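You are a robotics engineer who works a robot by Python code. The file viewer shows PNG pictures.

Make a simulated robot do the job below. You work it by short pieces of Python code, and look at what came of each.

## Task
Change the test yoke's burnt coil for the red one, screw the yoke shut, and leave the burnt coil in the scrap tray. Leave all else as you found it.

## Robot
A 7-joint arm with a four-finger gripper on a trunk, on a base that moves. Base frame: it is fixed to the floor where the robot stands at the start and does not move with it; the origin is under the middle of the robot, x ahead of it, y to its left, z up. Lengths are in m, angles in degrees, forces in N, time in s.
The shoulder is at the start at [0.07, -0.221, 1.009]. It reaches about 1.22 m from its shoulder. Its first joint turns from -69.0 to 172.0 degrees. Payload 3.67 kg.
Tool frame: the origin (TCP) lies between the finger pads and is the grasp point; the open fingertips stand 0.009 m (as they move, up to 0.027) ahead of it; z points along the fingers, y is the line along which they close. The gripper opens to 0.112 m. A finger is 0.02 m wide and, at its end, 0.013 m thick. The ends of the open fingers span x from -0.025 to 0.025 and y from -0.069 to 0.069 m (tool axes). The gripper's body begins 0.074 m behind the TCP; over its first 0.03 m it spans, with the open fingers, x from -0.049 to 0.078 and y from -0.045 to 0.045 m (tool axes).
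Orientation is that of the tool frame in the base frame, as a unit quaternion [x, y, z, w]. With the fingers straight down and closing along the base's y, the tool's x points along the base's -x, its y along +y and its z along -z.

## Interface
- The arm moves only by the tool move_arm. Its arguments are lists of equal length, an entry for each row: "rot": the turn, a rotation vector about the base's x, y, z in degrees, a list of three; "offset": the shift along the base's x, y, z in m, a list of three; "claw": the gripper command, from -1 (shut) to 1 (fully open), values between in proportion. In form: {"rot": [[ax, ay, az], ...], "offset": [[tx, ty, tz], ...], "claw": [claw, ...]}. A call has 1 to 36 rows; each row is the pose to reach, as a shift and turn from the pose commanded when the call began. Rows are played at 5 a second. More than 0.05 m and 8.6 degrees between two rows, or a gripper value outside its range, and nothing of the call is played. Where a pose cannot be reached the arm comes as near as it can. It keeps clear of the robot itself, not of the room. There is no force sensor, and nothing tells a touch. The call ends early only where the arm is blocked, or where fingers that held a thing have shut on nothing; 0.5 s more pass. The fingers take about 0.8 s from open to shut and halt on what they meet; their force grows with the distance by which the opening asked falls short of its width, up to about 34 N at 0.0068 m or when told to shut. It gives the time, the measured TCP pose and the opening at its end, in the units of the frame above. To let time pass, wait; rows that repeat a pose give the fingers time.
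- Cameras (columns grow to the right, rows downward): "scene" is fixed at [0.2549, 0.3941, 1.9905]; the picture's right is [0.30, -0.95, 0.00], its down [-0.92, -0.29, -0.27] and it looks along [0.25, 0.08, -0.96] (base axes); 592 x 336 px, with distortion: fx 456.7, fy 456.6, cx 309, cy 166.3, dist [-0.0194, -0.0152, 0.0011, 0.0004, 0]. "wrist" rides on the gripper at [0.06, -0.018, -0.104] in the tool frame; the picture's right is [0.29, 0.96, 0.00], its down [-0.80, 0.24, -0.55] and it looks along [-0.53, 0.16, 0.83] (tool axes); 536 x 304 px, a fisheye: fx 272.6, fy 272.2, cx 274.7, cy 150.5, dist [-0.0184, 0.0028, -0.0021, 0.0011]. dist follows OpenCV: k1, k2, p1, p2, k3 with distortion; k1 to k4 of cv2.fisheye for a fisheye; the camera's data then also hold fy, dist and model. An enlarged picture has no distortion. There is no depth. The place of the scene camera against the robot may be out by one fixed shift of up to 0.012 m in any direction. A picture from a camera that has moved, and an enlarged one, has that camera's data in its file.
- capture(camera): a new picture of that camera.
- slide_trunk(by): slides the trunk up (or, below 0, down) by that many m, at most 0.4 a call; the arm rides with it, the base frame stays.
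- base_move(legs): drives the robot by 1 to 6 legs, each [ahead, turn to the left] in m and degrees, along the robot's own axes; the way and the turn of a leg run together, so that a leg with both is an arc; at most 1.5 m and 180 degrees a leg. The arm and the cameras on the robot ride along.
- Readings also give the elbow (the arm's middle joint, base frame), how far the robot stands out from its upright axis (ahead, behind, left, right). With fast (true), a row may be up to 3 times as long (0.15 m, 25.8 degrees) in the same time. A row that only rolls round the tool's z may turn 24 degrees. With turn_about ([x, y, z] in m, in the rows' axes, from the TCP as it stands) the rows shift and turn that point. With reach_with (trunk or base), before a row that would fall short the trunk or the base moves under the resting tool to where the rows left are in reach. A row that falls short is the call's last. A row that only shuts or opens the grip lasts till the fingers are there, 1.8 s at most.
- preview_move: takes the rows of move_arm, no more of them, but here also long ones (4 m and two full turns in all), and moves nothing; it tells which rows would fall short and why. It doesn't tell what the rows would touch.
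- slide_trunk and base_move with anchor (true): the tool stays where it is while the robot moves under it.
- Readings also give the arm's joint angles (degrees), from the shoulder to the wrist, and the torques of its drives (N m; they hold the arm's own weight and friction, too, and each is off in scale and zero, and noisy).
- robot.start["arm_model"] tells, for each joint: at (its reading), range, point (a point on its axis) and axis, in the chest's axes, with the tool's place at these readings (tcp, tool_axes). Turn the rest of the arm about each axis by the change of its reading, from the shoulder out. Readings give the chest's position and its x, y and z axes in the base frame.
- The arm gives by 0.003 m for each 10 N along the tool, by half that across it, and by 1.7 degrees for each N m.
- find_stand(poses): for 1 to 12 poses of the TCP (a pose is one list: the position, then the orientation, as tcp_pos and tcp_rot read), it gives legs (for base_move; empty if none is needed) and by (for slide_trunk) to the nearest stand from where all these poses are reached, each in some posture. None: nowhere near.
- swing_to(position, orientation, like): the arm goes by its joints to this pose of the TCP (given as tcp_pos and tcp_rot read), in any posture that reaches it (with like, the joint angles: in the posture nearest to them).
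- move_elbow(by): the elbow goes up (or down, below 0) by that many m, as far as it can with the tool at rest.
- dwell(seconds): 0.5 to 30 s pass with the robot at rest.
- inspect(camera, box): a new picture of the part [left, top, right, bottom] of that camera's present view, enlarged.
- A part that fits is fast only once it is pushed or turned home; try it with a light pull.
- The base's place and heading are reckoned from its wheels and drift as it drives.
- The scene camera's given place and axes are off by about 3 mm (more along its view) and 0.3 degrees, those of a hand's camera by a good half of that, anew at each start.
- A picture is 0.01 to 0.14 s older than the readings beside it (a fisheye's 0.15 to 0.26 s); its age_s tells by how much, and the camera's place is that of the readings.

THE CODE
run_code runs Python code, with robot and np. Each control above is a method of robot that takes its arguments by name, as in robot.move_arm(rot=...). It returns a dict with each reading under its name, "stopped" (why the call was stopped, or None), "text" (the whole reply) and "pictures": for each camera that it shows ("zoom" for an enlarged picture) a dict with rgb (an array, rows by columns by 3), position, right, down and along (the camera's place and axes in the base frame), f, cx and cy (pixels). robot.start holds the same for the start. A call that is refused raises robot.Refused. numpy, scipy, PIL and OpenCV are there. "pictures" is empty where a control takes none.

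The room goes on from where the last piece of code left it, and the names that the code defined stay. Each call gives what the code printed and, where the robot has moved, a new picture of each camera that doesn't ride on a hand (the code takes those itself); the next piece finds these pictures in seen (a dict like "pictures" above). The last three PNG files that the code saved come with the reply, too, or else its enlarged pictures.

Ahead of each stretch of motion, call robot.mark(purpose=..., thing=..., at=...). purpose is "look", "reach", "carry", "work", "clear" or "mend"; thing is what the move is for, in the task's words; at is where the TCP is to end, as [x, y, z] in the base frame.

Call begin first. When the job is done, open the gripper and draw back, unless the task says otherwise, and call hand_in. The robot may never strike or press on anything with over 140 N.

Request:
begin()

```text
The code runs in /workdir/runs/start0.
time_s: 0.0
tcp_pos: [0.2744, 0.4312, 1.1375]
tcp_rot: [0.0, 1.0, 0.0, 0.0]
opening: 0.1118
joint angles: [121.8, -21.3, 111.8, 88.1, 119.5, 98.8, -62.5]
joint torques: [21.98, 23.9, 22.37, -11.35, -0.31, 0.52, 0.21]
elbow: [0.4646, -0.0007, 1.2713]
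trunk travel left (down, up): [-0.457, 0.383]
robot x, y, heading: [0.0009, -0.0037, -0.1]
stands out: [0.559, 0.28, 0.51, 0.308]
chest position: [0.0002, -0.0003, 1.0089]
chest axes: [[1.0, 0.0, -0.0001], [0.0, 1.0, -0.0001], [0.0001, 0.0001, 1.0]]
at 0 s; pictures: scene
```

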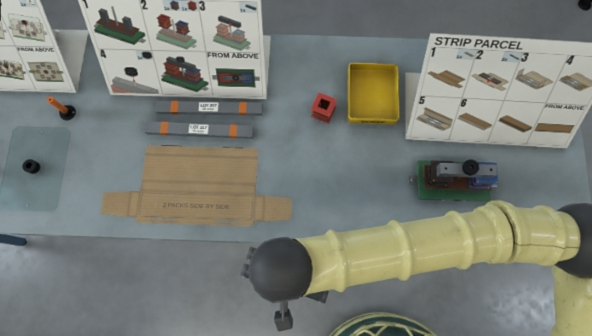

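```python
print(robot.start.keys())
print(robot.start['text'])
print(robot.start['arm_model'])
from PIL import Image
def save(p,name):
    Image.fromarray(p['rgb']).save(name)
Z={}
for n,b in dict(card=[80,0,280,110],yoke=[400,140,520,215],tray=[300,50,420,135]).items():
    r=robot.inspect(camera='scene',box=b)
    p=r['pictures']['zoom'];Z[n]=p
    print({k:(v if k!='rgb' else v.shape) for k,v in p.items()})
    save(p,n+'.png')
```

```text
dict_keys(['stopped', 'text', 'time_s', 'tcp_pos', 'tcp_rot', 'opening', 'joint angles', 'joint torques', 'elbow', 'trunk travel left (down, up)', 'robot x, y, heading', 'stands out', 'chest position', 'chest axes', 'pictures', 'arm_model'])
time_s: 0.0
tcp_pos: [0.2744, 0.4312, 1.1375]
tcp_rot: [0.0, 1.0, 0.0, 0.0]
opening: 0.1118
joint angles: [121.8, -21.3, 111.8, 88.1, 119.5, 98.8, -62.5]
joint torques: [21.98, 23.9, 22.37, -11.35, -0.31, 0.52, 0.21]
elbow: [0.4646, -0.0007, 1.2713]
trunk travel left (down, up): [-0.457, 0.383]
robot x, y, heading: [0.0009, -0.0037, -0.1]
stands out: [0.559, 0.28, 0.51, 0.308]
chest position: [0.0002, -0.0003, 1.0089]
chest axes: [[1.0, 0.0, -0.0001], [0.0, 1.0, -0.0001], [0.0001, 0.0001, 1.0]]
{'at': [121.84, -21.27, 111.78, 88.13, 119.54, 98.83, -62.52], 'range': [[-66.0, 170.0], [-23.0, 147.0], [-147.0, 147.0], [2.0, 144.0], [-164.0, 164.0], [-115.0, 115.0], [-172.0, 172.0]], 'point': [[0.0699, -0.1362, 0.0001], [0.0699, -0.2215, 0.0001], [0.1933, -0.165, 0.0768], [0.4639, -0.0013, 0.2608], [0.4233, 0.1456, 0.3022], [0.2745, 0.4318, 0.3523], [0.2745, 0.4318, 0.2973]], 'axis': [[0.0, -1.0, -0.0001], [0.5276, 0.0001, -0.8495], [0.7916, 0.3628, 0.4917], [-0.3756, -0.3458, 0.8598], [-0.4559, 0.8767, 0.1534], [-0.8872, -0.4614, 0.0002], [-0.0002, -0.0001, -1.0]], 'slides': [False, False, False, False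, False, False, False], 'tcp': [0.2745, 0.4318, 0.1308], 'tool_axes': [[-1.0, 0.0001, 0.0002], [0.0001, 1.0, -0.0001], [-0.0002, -0.0001, -1.0]]}
{'position': array([0.2549, 0.3941, 1.9905]), 'right': array([ 0.3015, -0.9535,  0.    ]), 'down': array([-0.9192, -0.2907, -0.2656]), 'along': array([ 0.2532,  0.0801, -0.9641]), 'f': 1334.1, 'cx': 676.6, 'cy': 495.5, 'age_s': 0.083, 'rgb': (335, 592, 3)}
{'position': array([0.2549, 0.3941, 1.9905]), 'right': array([ 0.3015, -0.9535,  0.    ]), 'down': array([-0.9192, -0.2907, -0.2656]), 'along': array([ 0.2532,  0.0801, -0.9641]), 'f': 2028.5, 'cx': -377.1, 'cy': 117.7, 'age_s': 0.083, 'rgb': (335, 592, 3)}
{'position': array([0.2549, 0.3941, 1.9905]), 'right': array([ 0.3015, -0.9535,  0.    ]), 'down': array([-0.9192, -0.2907, -0.2656]), 'along': array([ 0.2532,  0.0801, -0.9641]), 'f': 1788.9, 'cx': 95.6, 'cy': 457.1, 'age_s': 0.083, 'rgb': (335, 592, 3)}
at 0 s; pictures: card.png, yoke.png, tray.png
```

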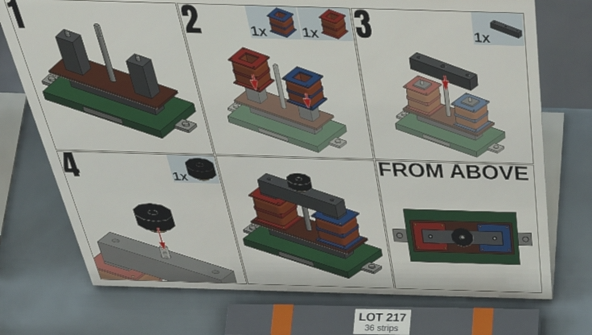

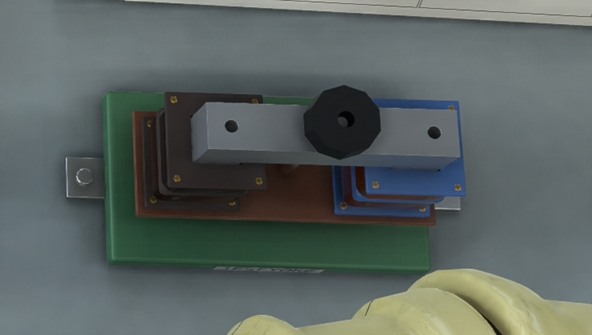

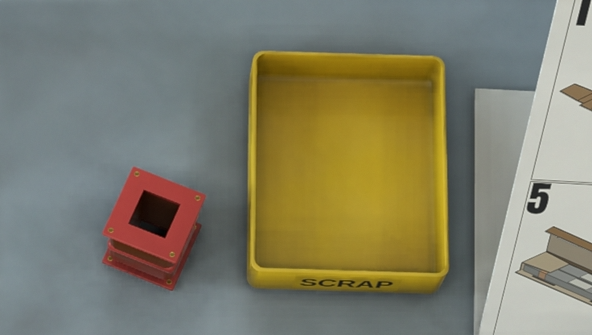

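```python
for n,b in dict(c1=[85,0,185,56],c2=[175,0,275,56],c3=[95,45,195,101]).items():
    r=robot.inspect(camera='scene',box=b)
    p=r['pictures']['zoom'];Z[n]=p
    Image.fromarray(p['rgb']).resize((1184,670),Image.LANCZOS).save(n+'.png')
```

```text
at 0 s; pictures: c1.png, c2.png, c3.png
```

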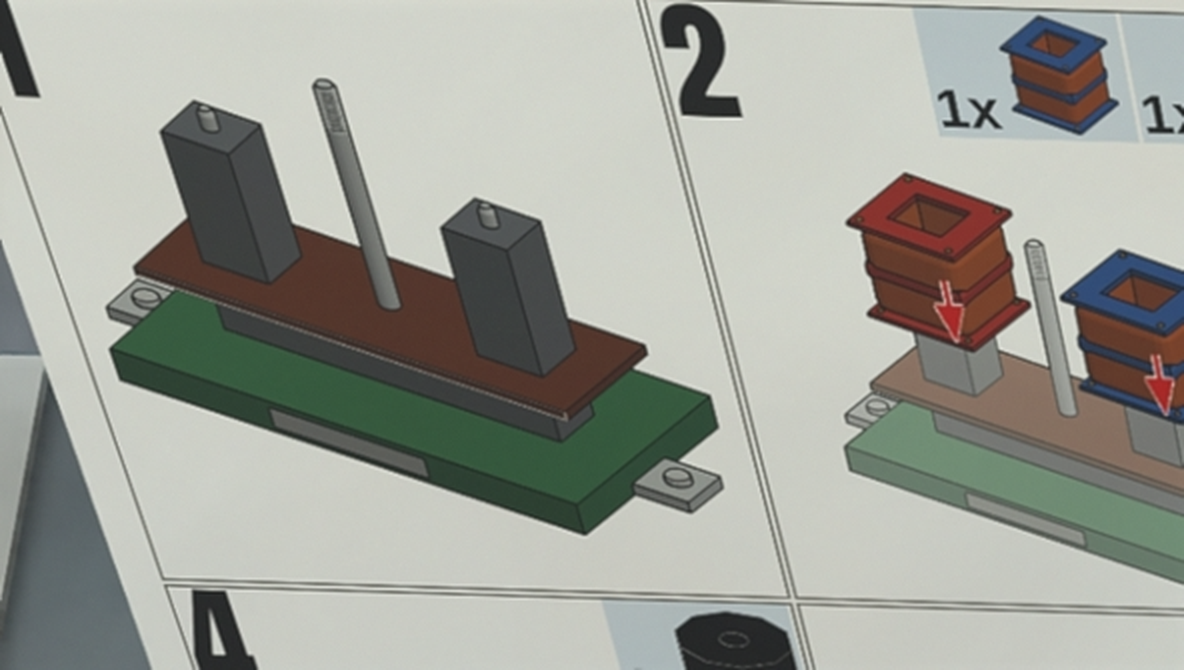

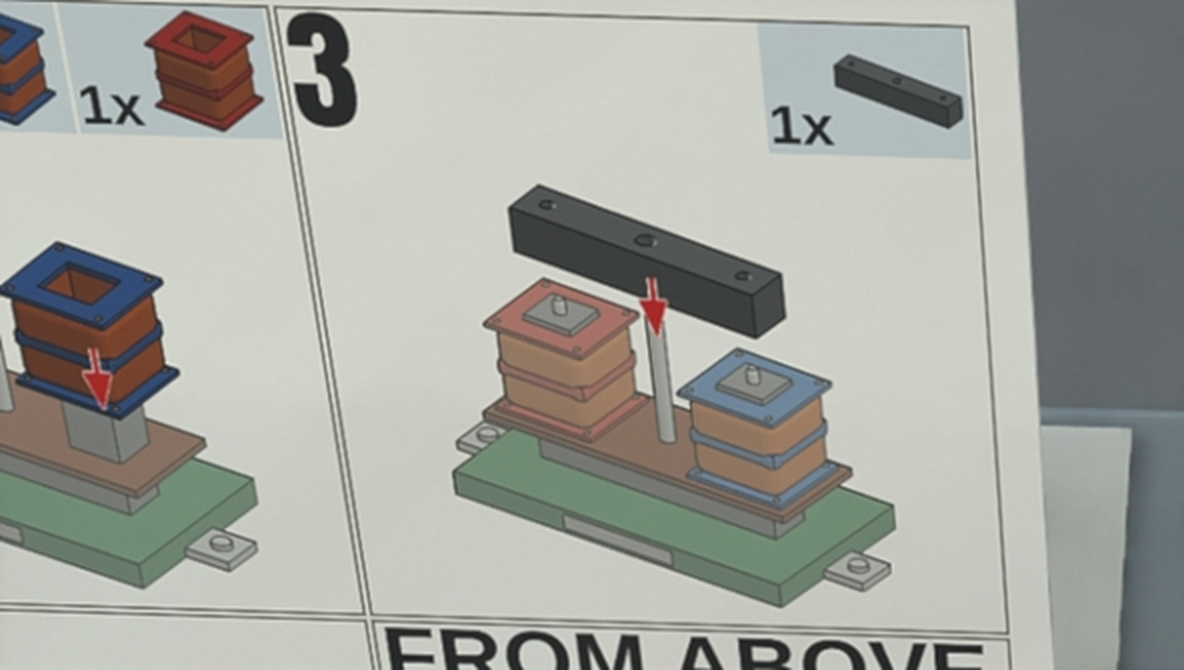

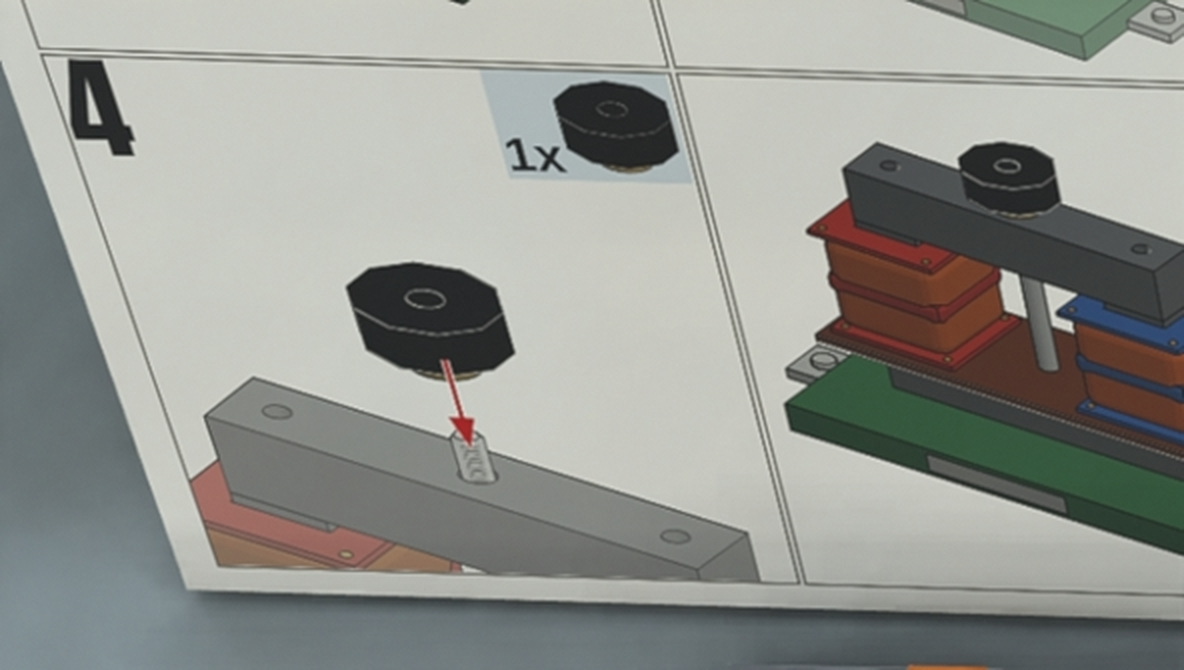

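```python
for n,b in dict(c4=[185,45,285,101],yoke2=[405,152,505,208],red=[275,80,375,136]).items():
    r=robot.inspect(camera='scene',box=b)
    p=r['pictures']['zoom'];Z[n]=p
    print({k:(v if k!='rgb' else v.shape) for k,v in p.items()})
    Image.fromarray(p['rgb']).resize((1184,670),Image.LANCZOS).save(n+'.png')
```

```text
{'position': array([0.2549, 0.3941, 1.9905]), 'right': array([ 0.3015, -0.9535,  0.    ]), 'down': array([-0.9192, -0.2907, -0.2656]), 'along': array([ 0.2532,  0.0801, -0.9641]), 'f': 2690.9, 'cx': 733.5, 'cy': 718.9, 'age_s': 0.083, 'rgb': (335, 592, 3)}
{'position': array([0.2549, 0.3941, 1.9905]), 'right': array([ 0.3015, -0.9535,  0.    ]), 'down': array([-0.9192, -0.2907, -0.2656]), 'along': array([ 0.2532,  0.0801, -0.9641]), 'f': 2684.0, 'cx': -564.4, 'cy': 87.0, 'age_s': 0.083, 'rgb': (335, 592, 3)}
{'position': array([0.2549, 0.3941, 1.9905]), 'right': array([ 0.3015, -0.9535,  0.    ]), 'down': array([-0.9192, -0.2907, -0.2656]), 'along': array([ 0.2532,  0.0801, -0.9641]), 'f': 2700.1, 'cx': 201.2, 'cy': 512.5, 'age_s': 0.083, 'rgb': (335, 592, 3)}
at 0 s; pictures: c4.png, yoke2.png, red.png
```

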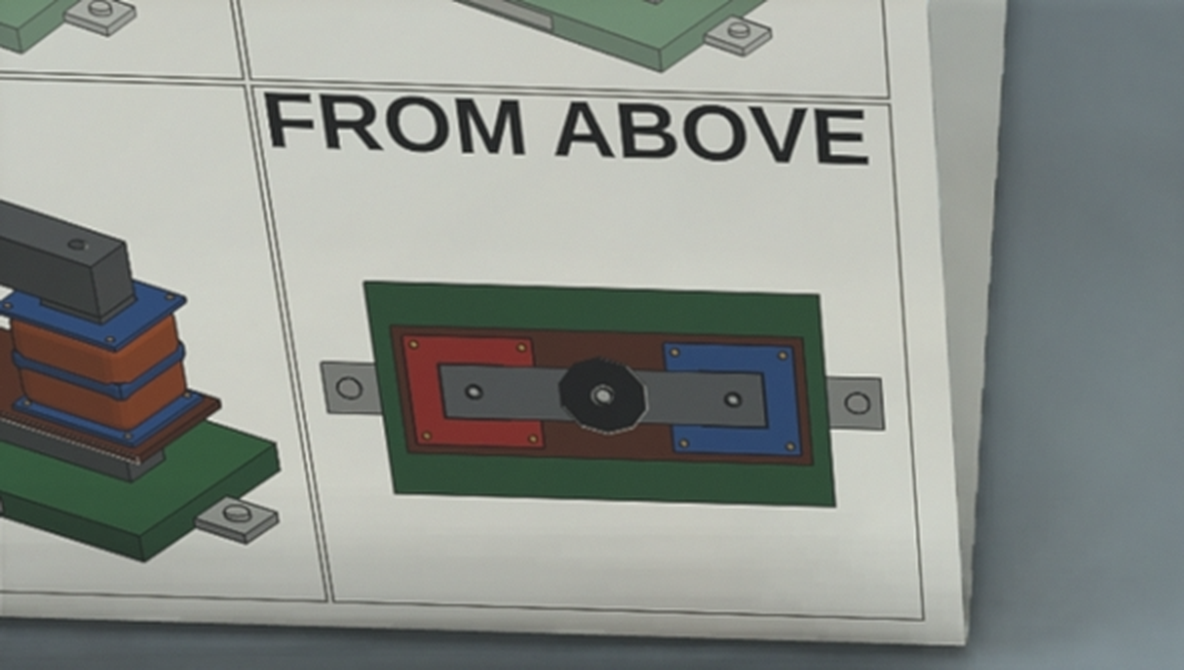

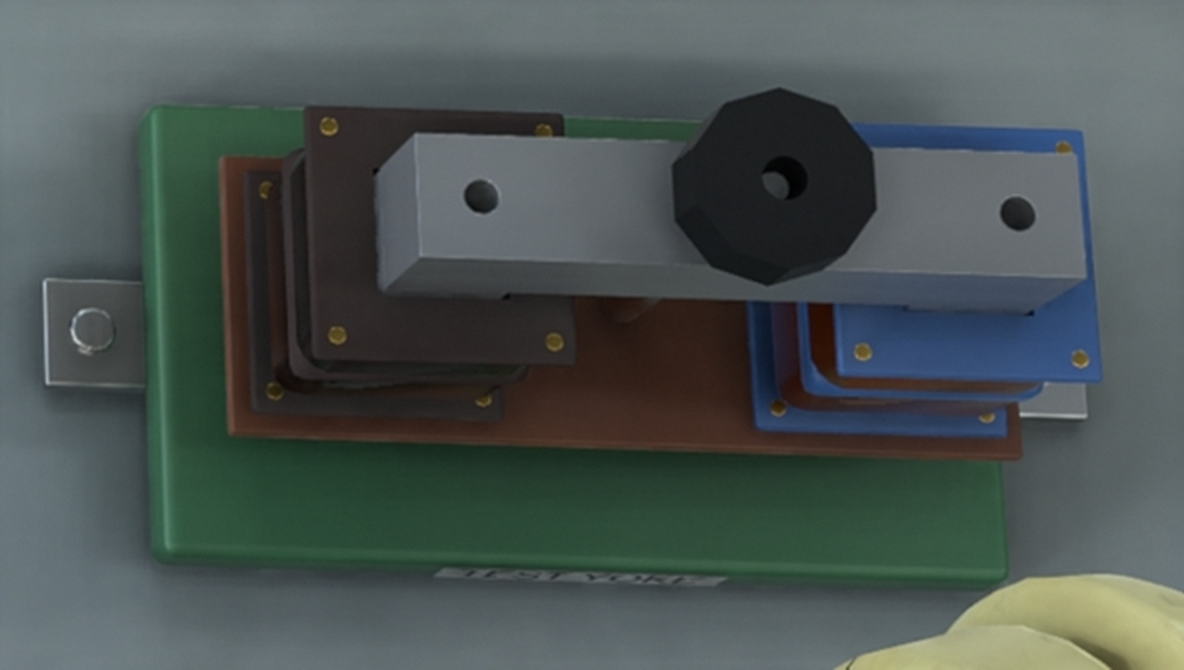

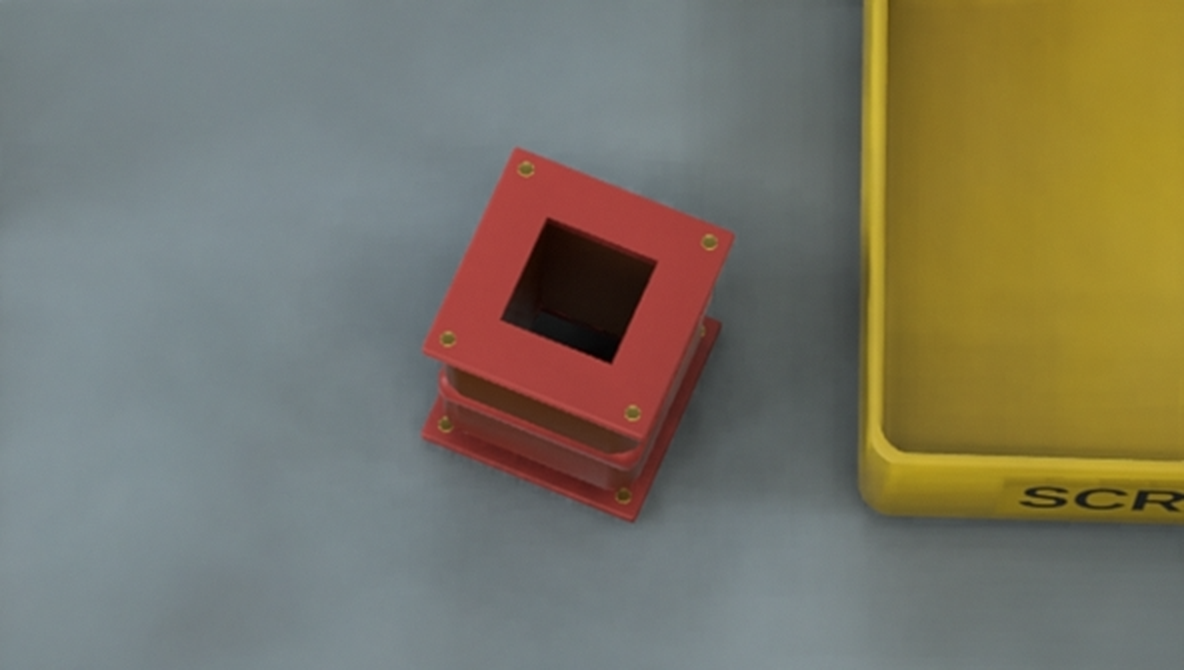

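```python
r=robot.capture(camera='wrist'); W0=r['pictures']['wrist']
print({k:(v if k!='rgb' else v.shape) for k,v in W0.items()})
Image.fromarray(W0['rgb']).resize((1608,912),Image.LANCZOS).save('w0.png')
r=robot.capture(camera='scene'); S0=r['pictures']['scene']
print({k:(v if k!='rgb' else v.shape) for k,v in S0.items()})
Image.fromarray(S0['rgb']).resize((1776,1008),Image.LANCZOS).save('s0.png')
```

```text
{'position': array([0.2152, 0.4144, 1.2439]), 'right': array([-2.892e-01,  9.572e-01,  4.000e-04]), 'down': array([0.7968, 0.2405, 0.5543]), 'along': array([ 0.5305,  0.1607, -0.8323]), 'f': 272.6, 'cx': 274.7, 'cy': 150.5, 'fy': 272.2, 'dist': array([-0.0184,  0.0028, -0.0021,  0.0011]), 'model': 'fisheye', 'age_s': 0.218, 'rgb': (304, 536, 3)}
{'position': array([0.2549, 0.3941, 1.9905]), 'right': array([ 0.3015, -0.9535,  0.    ]), 'down': array([-0.9192, -0.2907, -0.2656]), 'along': array([ 0.2532,  0.0801, -0.9641]), 'f': 456.7, 'cx': 309.0, 'cy': 166.3, 'fy': 456.6, 'dist': array([-0.0194, -0.0152,  0.0011,  0.0004,  0.    ]), 'model': 'radial', 'age_s': 0.083, 'rgb': (336, 592, 3)}
at 0 s; pictures: w0.png, s0.png
```

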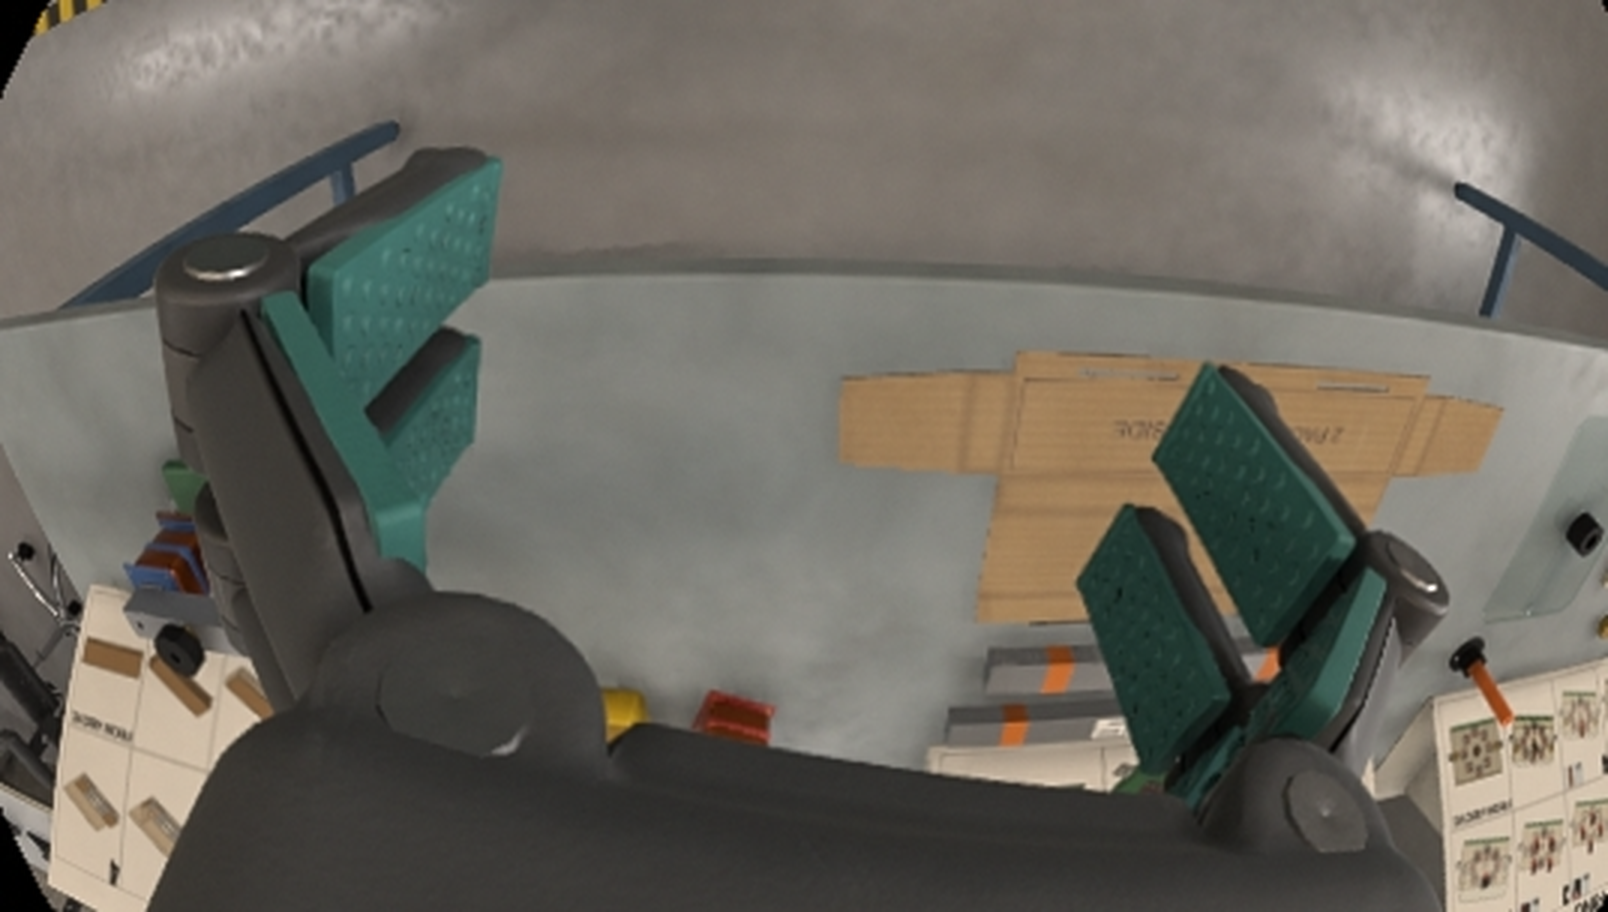

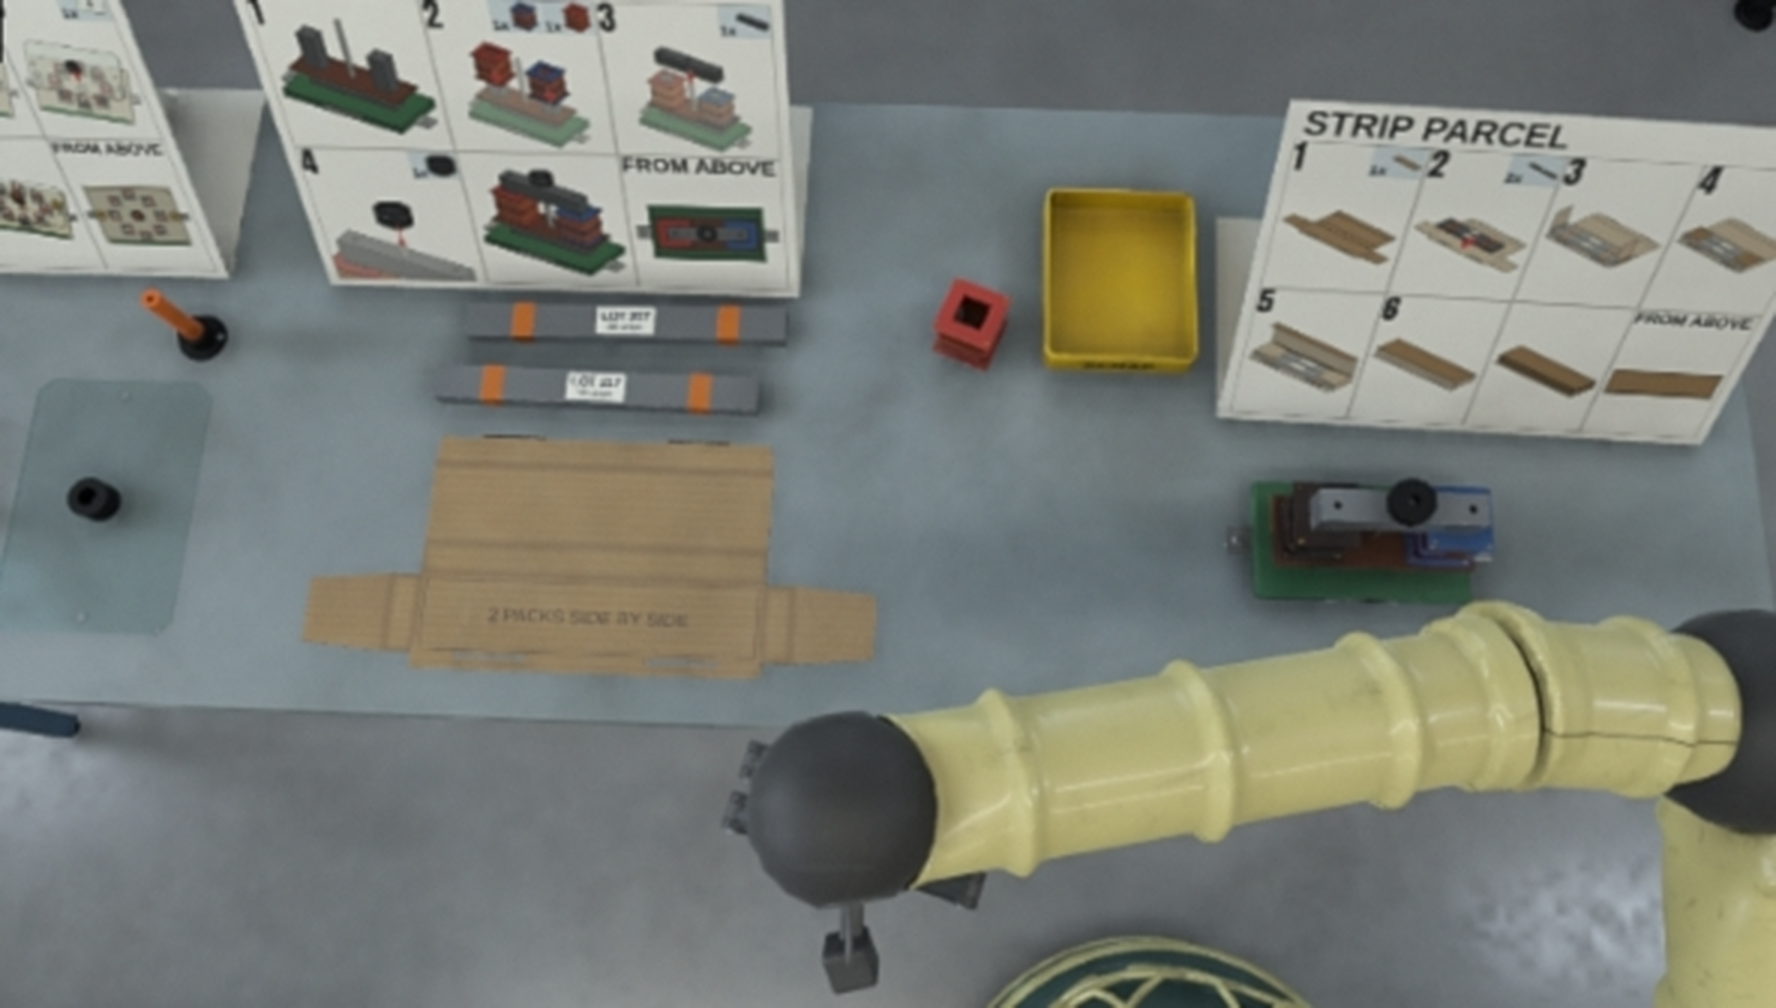

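```python
import cv2
from scipy.spatial.transform import Rotation as Rot
from scipy.optimize import least_squares
def camR(p):
    M=np.array([p['right'],p['down'],p['along']],float).T
    U,_,Vt=np.linalg.svd(M); return U@Vt
def ray(p,u,v):
    m=p.get('model')
    K=np.array([[p['f'],0,p['cx']],[0,p.get('fy',p['f']),p['cy']],[0,0,1.]])
    pt=np.array([[[u,v]]],float)
    if m=='fisheye': x,y=cv2.fisheye.undistortPoints(pt,K,np.array(p['dist'],float))[0,0]
    elif m=='radial': x,y=cv2.undistortPoints(pt,K,np.array(p['dist'],float))[0,0]
    else: x,y=(u-p['cx'])/p['f'],(v-p['cy'])/p['f']
    d=camR(p)@np.array([x,y,1.]); return np.array(p['position'],float),d/np.linalg.norm(d)
def proj(p,P):
    P=np.atleast_2d(np.array(P,float)); c=(P-p['position'])@camR(p)
    m=p.get('model')
    K=np.array([[p['f'],0,p['cx']],[0,p.get('fy',p['f']),p['cy']],[0,0,1.]])
    if m=='fisheye': return cv2.fisheye.projectPoints(c[None],np.zeros(3),np.zeros(3),K,np.array(p['dist'],float))[0][0]
    if m=='radial': return cv2.projectPoints(c,np.zeros(3),np.zeros(3),K,np.array(p['dist'],float))[0][:,0]
    return np.c_[c[:,0]/c[:,2]*p['f']+p['cx'],c[:,1]/c[:,2]*p['f']+p['cy']]
def onz(p,u,v,z):
    o,d=ray(p,u,v); return o+d*(z-o[2])/d[2]
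def tri(obs):
    A=np.zeros((3,3));b=np.zeros(3);rs=[ray(*o) for o in obs]
    for o,d in rs:
        M=np.eye(3)-np.outer(d,d);A+=M;b+=M@o
    X=np.linalg.solve(A,b)
    return X,[float(np.linalg.norm(np.cross(X-o,d))) for o,d in rs]
def show(p,name,s=2):
    h,w=p['rgb'].shape[:2]
    Image.fromarray(p['rgb']).resize((w*s,h*s),Image.LANCZOS).save(name+'.png')
def zoom(cam,box,name,s=2):
    p=robot.inspect(camera=cam,box=[int(round(x)) for x in box])['pictures']['zoom'];Z[name]=p;show(p,name,s);return p
def un(u,v,s=2): return ((u+.5)/s-.5,(v+.5)/s-.5)
np.set_printoptions(precision=4,suppress=True)
for a,b in [((877,597),(840,461)),((875,661),(841,379)),((773,449),(977,620)),((759,679),(1018,352)),((303,640),(1503,408)),((1413,499),(175,655))]:
    print(tri([(S0,*un(*a,3)),(W0,*un(*b,3))]))
p=zoom('wrist',[10,150,150,240],'wy')
print({k:(v if k!='rgb' else v.shape) for k,v in p.items()})
```

```text
(array([0.4578, 0.4997, 0.8671]), [0.0030358657874384664, 0.0030358657874385033])
(array([0.4057, 0.4841, 0.8714]), [0.003204769724186242, 0.0032047697241860927])
(array([0.5551, 0.6261, 0.8645]), [0.0029354816044150486, 0.0029354816044150937])
(array([0.3658, 0.5716, 0.8602]), [0.004108146936934693, 0.004108146936934495])
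(array([0.28  , 0.9511, 0.8573]), [0.0015036032536085771, 0.001503603253608596])
(array([0.622 , 0.1289, 1.0067]), [0.002324237755961299, 0.002324237755961223])
{'position': array([0.2152, 0.4144, 1.2439]), 'right': array([-0.2892,  0.9572,  0.0004]), 'down': array([0.7968, 0.2405, 0.5543]), 'along': array([ 0.5305,  0.1607, -0.8323]), 'f': 472.8, 'cx': 769.5, 'cy': 138.2, 'age_s': 0.218, 'rgb': (536, 536, 3)}
at 0 s; pictures: wy.png
```

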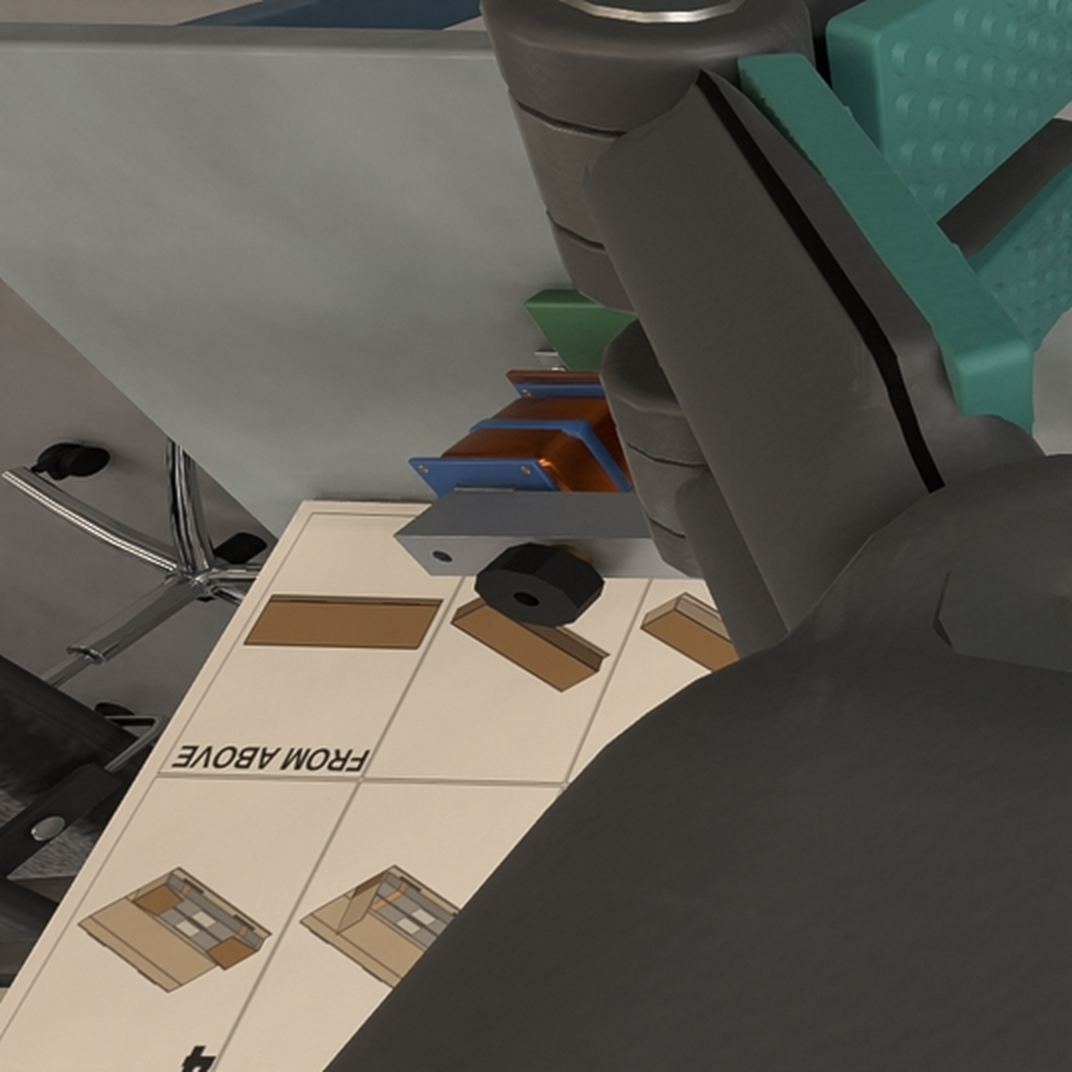

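```python
Y=Z['yoke2'];Wy=Z['wy']
for n,a,b in [('knobhole',(785,178),(526,599)),('barhole R',(1018,213),(441,556)),('bar near R',(1086,277),(394,535)),('bar far R',(1077,153),(430,575)),('blue rivet R',(1080,358),(423,466)),('blue rivet L',(863,351),(525,469)),('blue corner',(1102,380),(409,459)),('low rivet',(987,416),(526,392)),('brown',(1022,457),(507,373))]:
    print(n,tri([(Y,*un(*a)),(Wy,*un(*b))]))
p=zoom('wrist',[30,175,90,235],'wy2')
```

```text
knobhole (array([0.6211, 0.1291, 1.009 ]), [0.0005380704872606112, 0.0005380704872605213])
barhole R (array([0.6353, 0.0793, 0.9889]), [0.0004945002127870865, 0.000494500212787078])
bar near R (array([0.6272, 0.0644, 0.9883]), [6.30999641566651e-05, 6.309996415680824e-05])
bar far R (array([0.6508, 0.0706, 0.9884]), [0.0005631144494880434, 0.0005631144494881966])
blue rivet R (array([0.6207, 0.0528, 0.9603]), [0.0004900501864679449, 0.0004900501864681043])
blue rivet L (array([0.6088, 0.0942, 0.9614]), [0.0005077754220251576, 0.0005077754220250396])
blue corner (array([0.6179, 0.0479, 0.96  ]), [0.00012776312142101187, 0.0001277631214210012])
low rivet (array([0.6198, 0.0535, 0.9136]), [5.059513525782648e-05, 5.059513525761392e-05])
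brown (array([0.615 , 0.0435, 0.9091]), [6.769094686587593e-05, 6.769094686572745e-05])
at 0 s; pictures: wy2.png
```

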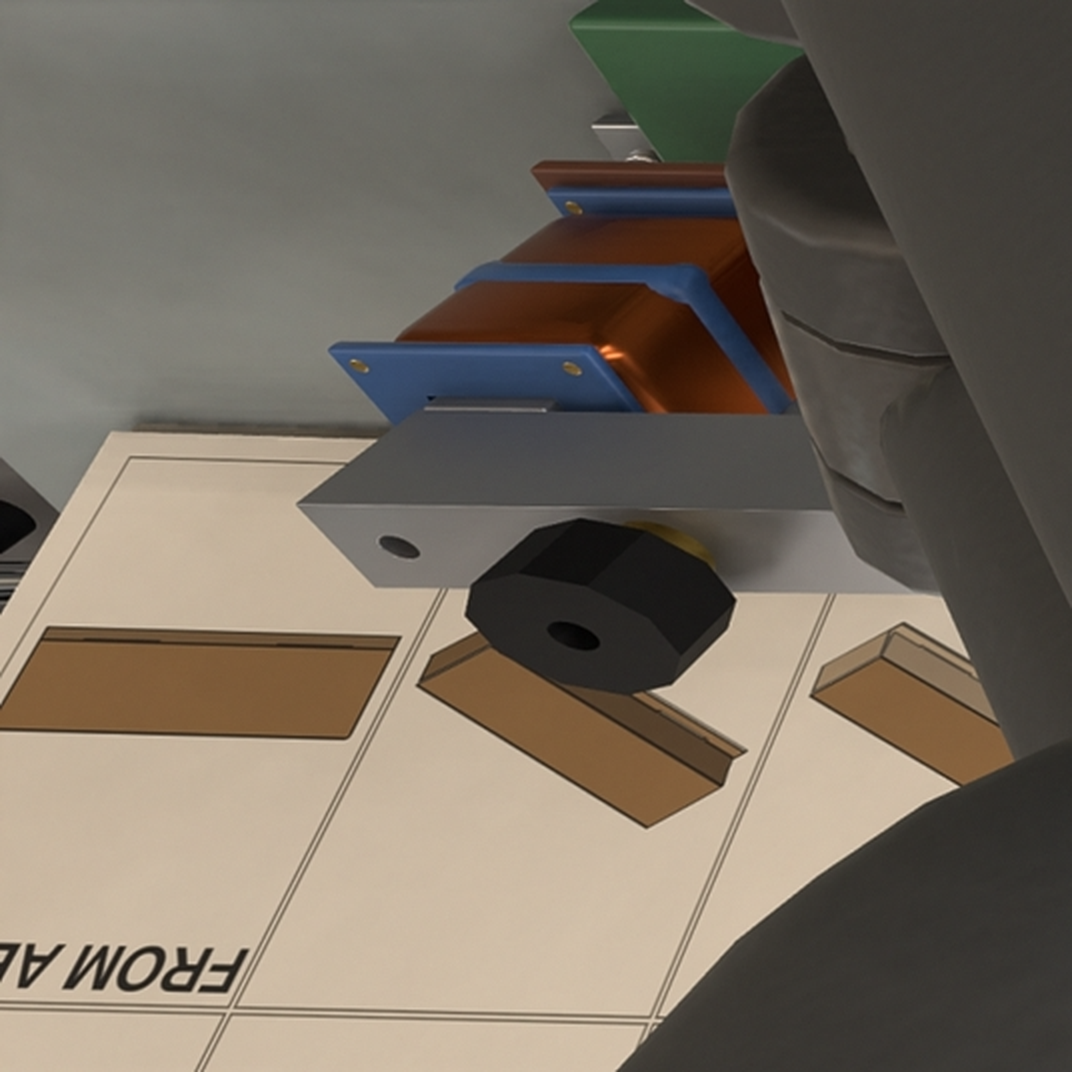

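```python
def P(p,uv,z,s=2): return onz(p,*un(*uv,s),z)
bar=[P(Y,q,0.9885) for q in [(415,134),(1077,153),(1086,277),(420,257)]]
print('bar',np.array(bar),[np.linalg.norm(bar[i]-bar[i-1]) for i in range(4)])
h=[P(Y,q,0.9885) for q in [(481,196),(1018,213)]];print(h,np.linalg.norm(h[0]-h[1]),np.degrees(np.arctan2(*(h[0]-h[1])[[1,0]])),np.mean(h,0))
bc=[P(Y,q,0.9605) for q in [(305,106),(564,114),(576,364),(314,358)]]
print('burnt',np.array(bc),[np.linalg.norm(bc[i]-bc[i-1]) for i in range(4)],np.mean(bc,0))
kn=[P(Y,q,1.009) for q in [(779,88),(835,105),(873,149),(876,206),(845,252),(790,266)]]
for k in kn:
    d=k-np.array([.6211,.1291,1.009]);print(np.linalg.norm(d),np.degrees(np.arctan2(d[1],d[0])))
R_=Z['red']
for zt in (0.86,0.865,0.87):
    top=[P(R_,q,zt+.05) for q in [(516,148),(735,233),(644,437),(423,349)]]
    bot=[P(R_,q,zt+.003) for q in [(721,323),(634,518),(421,434)]]
    print(zt,np.array(top),np.array(bot),[np.linalg.norm(top[i]-top[i-1]) for i in range(4)],np.mean(top,0))
print([np.degrees(np.arctan2(*(top[i]-top[i-1])[[1,0]])) for i in range(4)])
print('card',[P(S0,q,0.865,3) for q in [(1217,416),(1700,443),(1217,218)]])
print('tray',[P(S0,q,0.90,3) for q in [(1045,189),(1194,193),(1197,360),(1043,357)]])
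print('table edge',[P(S0,q,0.865,3) for q in [(100,705),(800,727)]])
for z in (1.0,1.05,1.1): print(P(S0,(1290,100),z,3))
print(tri([(S0,*un(1700,443,3)),(Wy,*un(303,501))]))
print(tri([(S0,*un(1757,313,3)),(Wy,*un(160,774))]))
print(tri([(S0,*un(1627,310,3)),(Wy,*un(362,780))]))
```

```text
bar [[0.6161 0.1943 0.9885]
 [0.6511 0.0711 0.9885]
 [0.6271 0.0645 0.9885]
 [0.5924 0.1877 0.9885]] [np.float64(0.02466582072746858), np.float64(0.12807851066718232), np.float64(0.024818544821174852), np.float64(0.12802878799136827)]
[array([0.6078, 0.1793, 0.9885]), array([0.6358, 0.0796, 0.9885])] 0.10355028140477408 105.66486115370367 [0.6218 0.1294 0.9885]
burnt [[0.6253 0.211  0.9605]
 [0.6392 0.1613 0.9605]
 [0.5898 0.1477 0.9605]
 [0.5754 0.1972 0.9605]] [np.float64(0.05175357214729491), np.float64(0.05161662233997926), np.float64(0.05130789172153205), np.float64(0.051569657417322)] [0.6074 0.1793 0.9605]
0.018217312613257423 16.779072083174412
0.018231931672126833 -17.942701940068876
0.018036096543225716 -52.526275534183284
0.017177636025260883 -89.59325580874962
0.01706351341065263 -127.94554425336212
0.01682049559269587 -165.79950703341078
0.86 [[0.7347 0.5201 0.91  ]
 [0.7299 0.469  0.91  ]
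 [0.6788 0.4741 0.91  ]
 [0.6838 0.5252 0.91  ]] [[0.7286 0.469  0.863 ]
 [0.6781 0.4741 0.863 ]
 [0.6829 0.5252 0.863 ]] [np.float64(0.051100124301600824), np.float64(0.05129825798658858), np.float64(0.05133989141922893), np.float64(0.051412171684454104)] [0.7068 0.4971 0.91  ]
0.865 [[0.7324 0.5195 0.915 ]
 [0.7277 0.4686 0.915 ]
 [0.6768 0.4737 0.915 ]
 [0.6818 0.5246 0.915 ]] [[0.7265 0.4687 0.868 ]
 [0.6762 0.4737 0.868 ]
 [0.681  0.5246 0.868 ]] [np.float64(0.05086365912667441), np.float64(0.05106087595055615), np.float64(0.05110231672501684), np.float64(0.051174262514234424)] [0.7047 0.4966 0.915 ]
0.87 [[0.7302 0.5189 0.92  ]
 [0.7255 0.4683 0.92  ]
 [0.6749 0.4733 0.92  ]
 [0.6798 0.524  0.92  ]] [[0.7244 0.4683 0.873 ]
 [0.6744 0.4734 0.873 ]
 [0.6791 0.5241 0.873 ]] [np.float64(0.050627193951748105), np.float64(0.05082349391452384), np.float64(0.050864742030804856), np.float64(0.05093635334401497)] [0.7026 0.4961 0.92  ]
[np.float64(-5.799601520194764), np.float64(-95.35286397005558), np.float64(174.32898848270614), np.float64(84.37908000303999)]
card [array([0.6982, 0.2714, 0.865 ]), array([ 0.802, -0.136,  0.865]), array([0.882, 0.318, 0.865])]
tray [array([0.8438, 0.4721, 0.9   ]), array([0.8799, 0.3458, 0.9   ]), array([0.728 , 0.3038, 0.9   ]), array([0.6911, 0.4295, 0.9   ])]
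table edge [array([0.1769, 1.0874, 0.865 ]), array([0.336 , 0.5292, 0.865 ])]
[0.9286 0.2963 1.    ]
[0.8945 0.3012 1.05  ]
[0.8605 0.3062 1.1   ]
(array([ 0.7981, -0.1335,  0.8717]), [0.0009035993036181467, 0.0009035993036181222])
(array([ 0.8634, -0.107 ,  0.9885]), [0.002272020865900789, 0.002272020865900695])
(array([ 0.831 , -0.0053,  0.9926]), [0.002846346659293734, 0.002846346659294145])
at 0 s; pictures: none, as the robot has not moved
```

```python
R0=Rot.from_quat([0,1,0,0])
def Ryaw(y): return Rot.from_euler('z',y,degrees=True)*R0
cmd=dict(p=np.array(robot.start['tcp_pos'],float),yaw=0.0,claw=1.0)
def cl(w): return float(np.clip(w/0.112*2-1,-1,1))
LOG=[]
def rows_of(traj):
    return dict(rot=[[0,0,float(t[3]-cmd['yaw'])] for t in traj],offset=[[float(x) for x in (np.array(t[:3])-cmd['p'])] for t in traj],claw=[float(np.clip(t[4],-1,1)) for t in traj])
def plan(wps,v=0.035,w=8.0,blend=0.03,ease=True):
    # wps: [x,y,z,yaw,claw]; rounded corners, eased ends
    pts=[np.r_[cmd['p'],cmd['yaw'],cmd['claw']]]+[np.array(q,float) for q in wps]
    dense=[pts[0]]
    for i in range(1,len(pts)-1):
        a,b,c=pts[i-1],pts[i],pts[i+1]
        fa=min(.45,blend/max(np.linalg.norm((b-a)[:3]),1e-6));fc=min(.45,blend/max(np.linalg.norm((c-b)[:3]),1e-6))
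        s,e=b+(a-b)*fa,b+(c-b)*fc
        for t in np.linspace(0,1,12): dense.append((1-t)**2*s+2*t*(1-t)*b+t*t*e)
    dense.append(pts[-1]);D=np.array(dense);d=np.diff(D,axis=0)
    c=np.r_[0,np.cumsum(np.maximum(np.maximum(np.linalg.norm(d[:,:3],axis=1)/v,abs(d[:,3])/w),1e-9))]
    n=1
    while True:
        sp=np.array([min(1,(i+1)/2.5,(n-i)/2.5) if ease else 1 for i in range(n)])
        if sp.sum()>=c[-1]-1e-9:break
        n+=1
    s=np.cumsum(sp)/sp.sum()*c[-1]
    return np.array([np.interp(s,c,D[:,k]) for k in range(5)]).T
def rep(r):
    q=Rot.from_quat(r['tcp_rot']);e=(q*Ryaw(cmd['yaw']).inv()).as_rotvec(degrees=True)
    print('t',r['time_s'],'stopped',r['stopped'],'cmd',cmd['p'],round(cmd['yaw'],1),'err mm',np.round((np.array(r['tcp_pos'])-cmd['p'])*1e3,1),'rot err',np.round(e,2),'open',r['opening'])
    print('  q',r['joint angles'],'tq',r['joint torques'],'elbow',r['elbow'],'chest',r['chest position'][2])
def play(traj,**k):
    global last
    for i in range(0,len(traj),36):
        T=traj[i:i+36]
        r=robot.move_arm(**rows_of(T),**k)
        cmd['p']=np.array(T[-1][:3],float);cmd['yaw']=float(T[-1][3]);cmd['claw']=float(T[-1][4])
        last=r;LOG.append((dict(cmd),r));rep(r)
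        if r['stopped']: print(r['text']);raise RuntimeError('stopped')
    return r
for yw in (-74,-160,-250,-290):
    T=plan([[0.6215,0.129,1.09,yw,1]],w=20)
    r=robot.preview_move(**rows_of(T));print(yw,len(T),r['text'])
print(r.keys())
```

```text
-74 15 every row is in reach
-160 15 every row is in reach
-250 15 every row is in reach
-290 17 every row is in reach
dict_keys(['stopped', 'text', 'every row is in reach', 'pictures'])
at 0 s; pictures: scene
```

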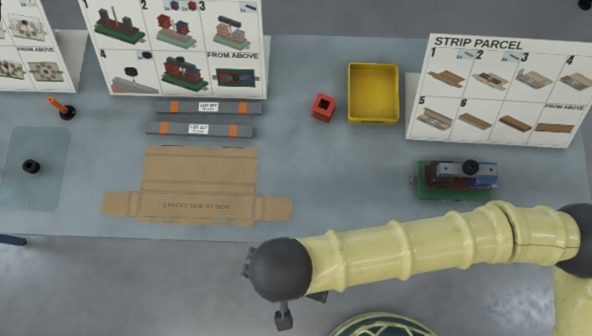

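```python
for yw in (-300,-320,-340,20,40,60,80):
    T=plan([[0.6215,0.129,1.03,yw,1]],w=20)
    r=robot.preview_move(**rows_of(T));print(yw,len(T),r['text'])
p=zoom('wrist',[90,30,200,190],'fl')
p=zoom('wrist',[340,100,480,270],'fr')
```

```text
-300 17 every row is in reach
-320 18 would fall short: row 17, 18 (row 17: joint 5, 7 at its end (1 is at the shoulder); short by 0.009 m and 8.0 degrees; another posture of the arm reaches the last pose; with reach_with the robot looks for a place from which the rows are in reach)
-340 19 would fall short: row 17, 18, 19 (row 17: joint 5, 7 at its end (1 is at the shoulder); short by 0.016 m and 15.0 degrees; another posture of the arm reaches the last pose; with reach_with the robot looks for a place from which the rows are in reach)
20 16 every row is in reach
40 16 every row is in reach
60 16 every row is in reach
80 16 every row is in reach
at 0 s; pictures: scene, fl.png, fr.png
```

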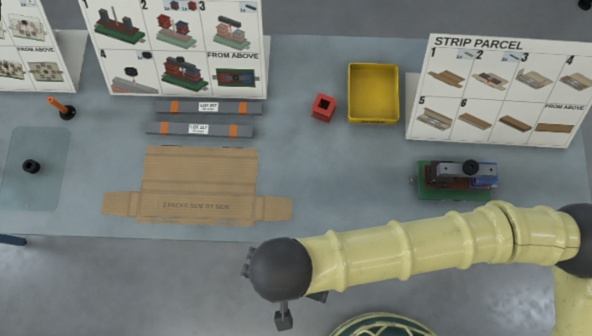

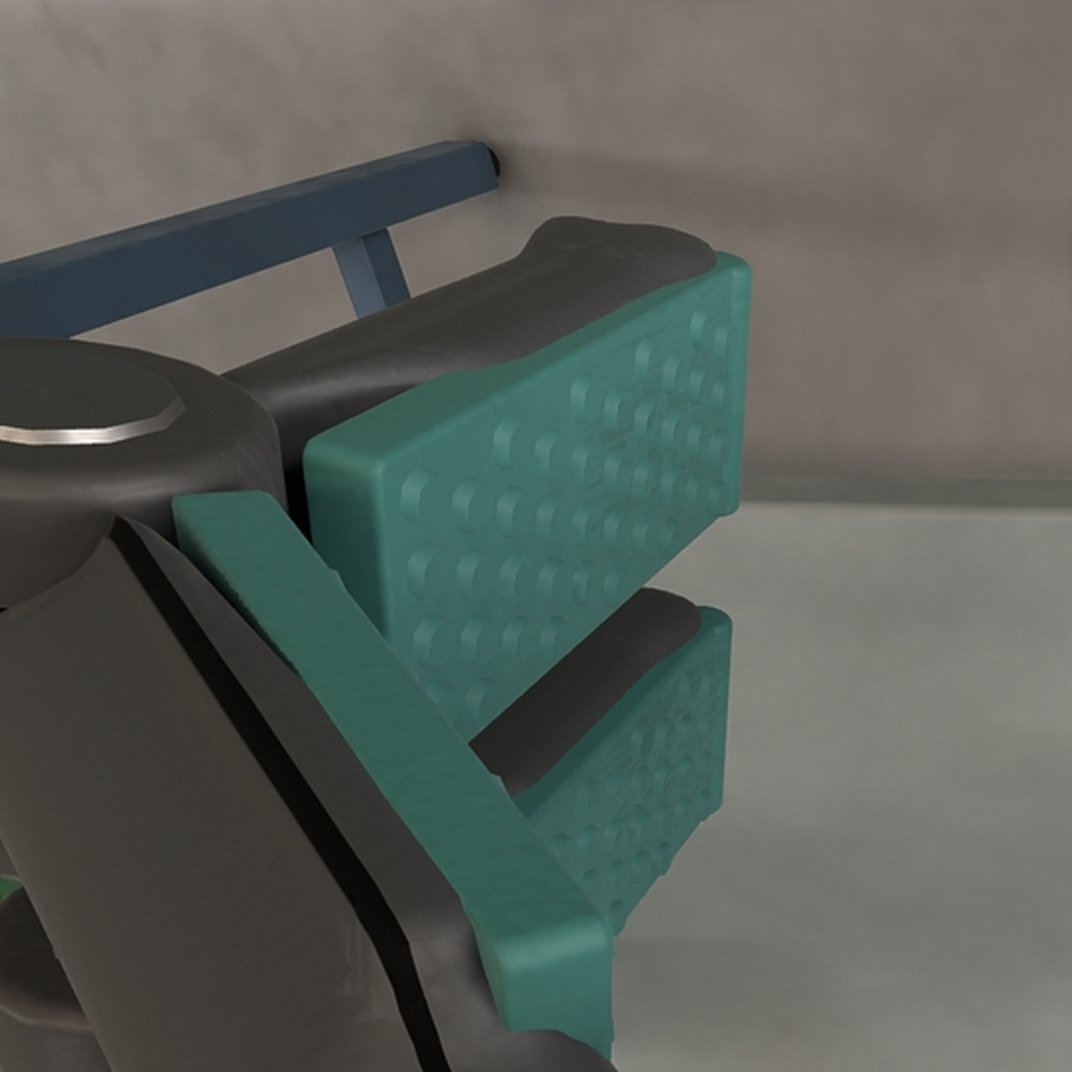

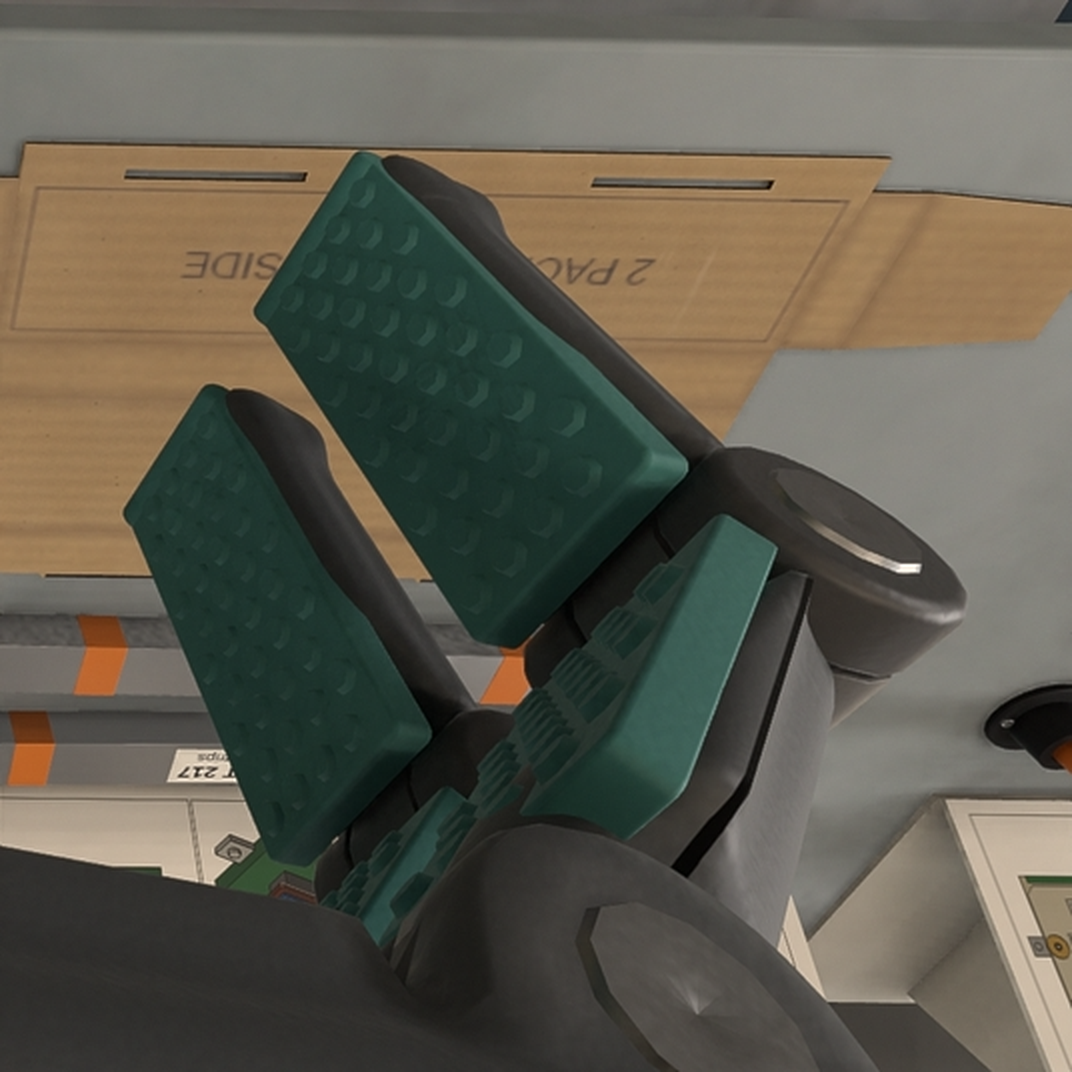

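```python
def totool(p,tp=None,tq=None):
    R=Rot.from_quat(tq).as_matrix();q=dict(p)
    q['position']=R.T@(p['position']-np.array(tp))
    for k in('right','down','along'):q[k]=R.T@p[k]
    return q
def onplane(p,uv,n,c,s=2):
    o,d=ray(p,*un(*uv,s));n=np.array(n,float);return o+d*(c-o@n)/(d@n)
for nm,y,pts in [('fl',-.056,[(751,262),(741,513),(733,618),(722,808),(383,460)]),('fr',.056,[(358,151),(253,315),(208,384),(122,515),(650,452),(472,637)])]:
    q=totool(Z[nm],robot.start['tcp_pos'],robot.start['tcp_rot']);print(q['position'])
    for uv in pts: print(onplane(q,uv,[0,1,0],y))
r=robot.capture(camera='wrist');print(r['text'])
```

```text
[ 0.0592 -0.0168 -0.1064]
[ 0.0216 -0.056   0.0104]
[-0.0005 -0.056   0.0115]
[-0.0108 -0.056   0.011 ]
[-0.0323 -0.056   0.011 ]
[ 0.0229 -0.056  -0.0392]
[ 0.0592 -0.0168 -0.1064]
[ 0.0251  0.056  -0.0006]
[ 0.0058  0.056  -0.0008]
[-0.0034  0.056  -0.0008]
[-0.0231  0.056  -0.0007]
[ 0.0257  0.056  -0.0443]
[ 0.0071  0.056  -0.044 ]
taken
at 0 s; pictures: none, as the robot has not moved
```

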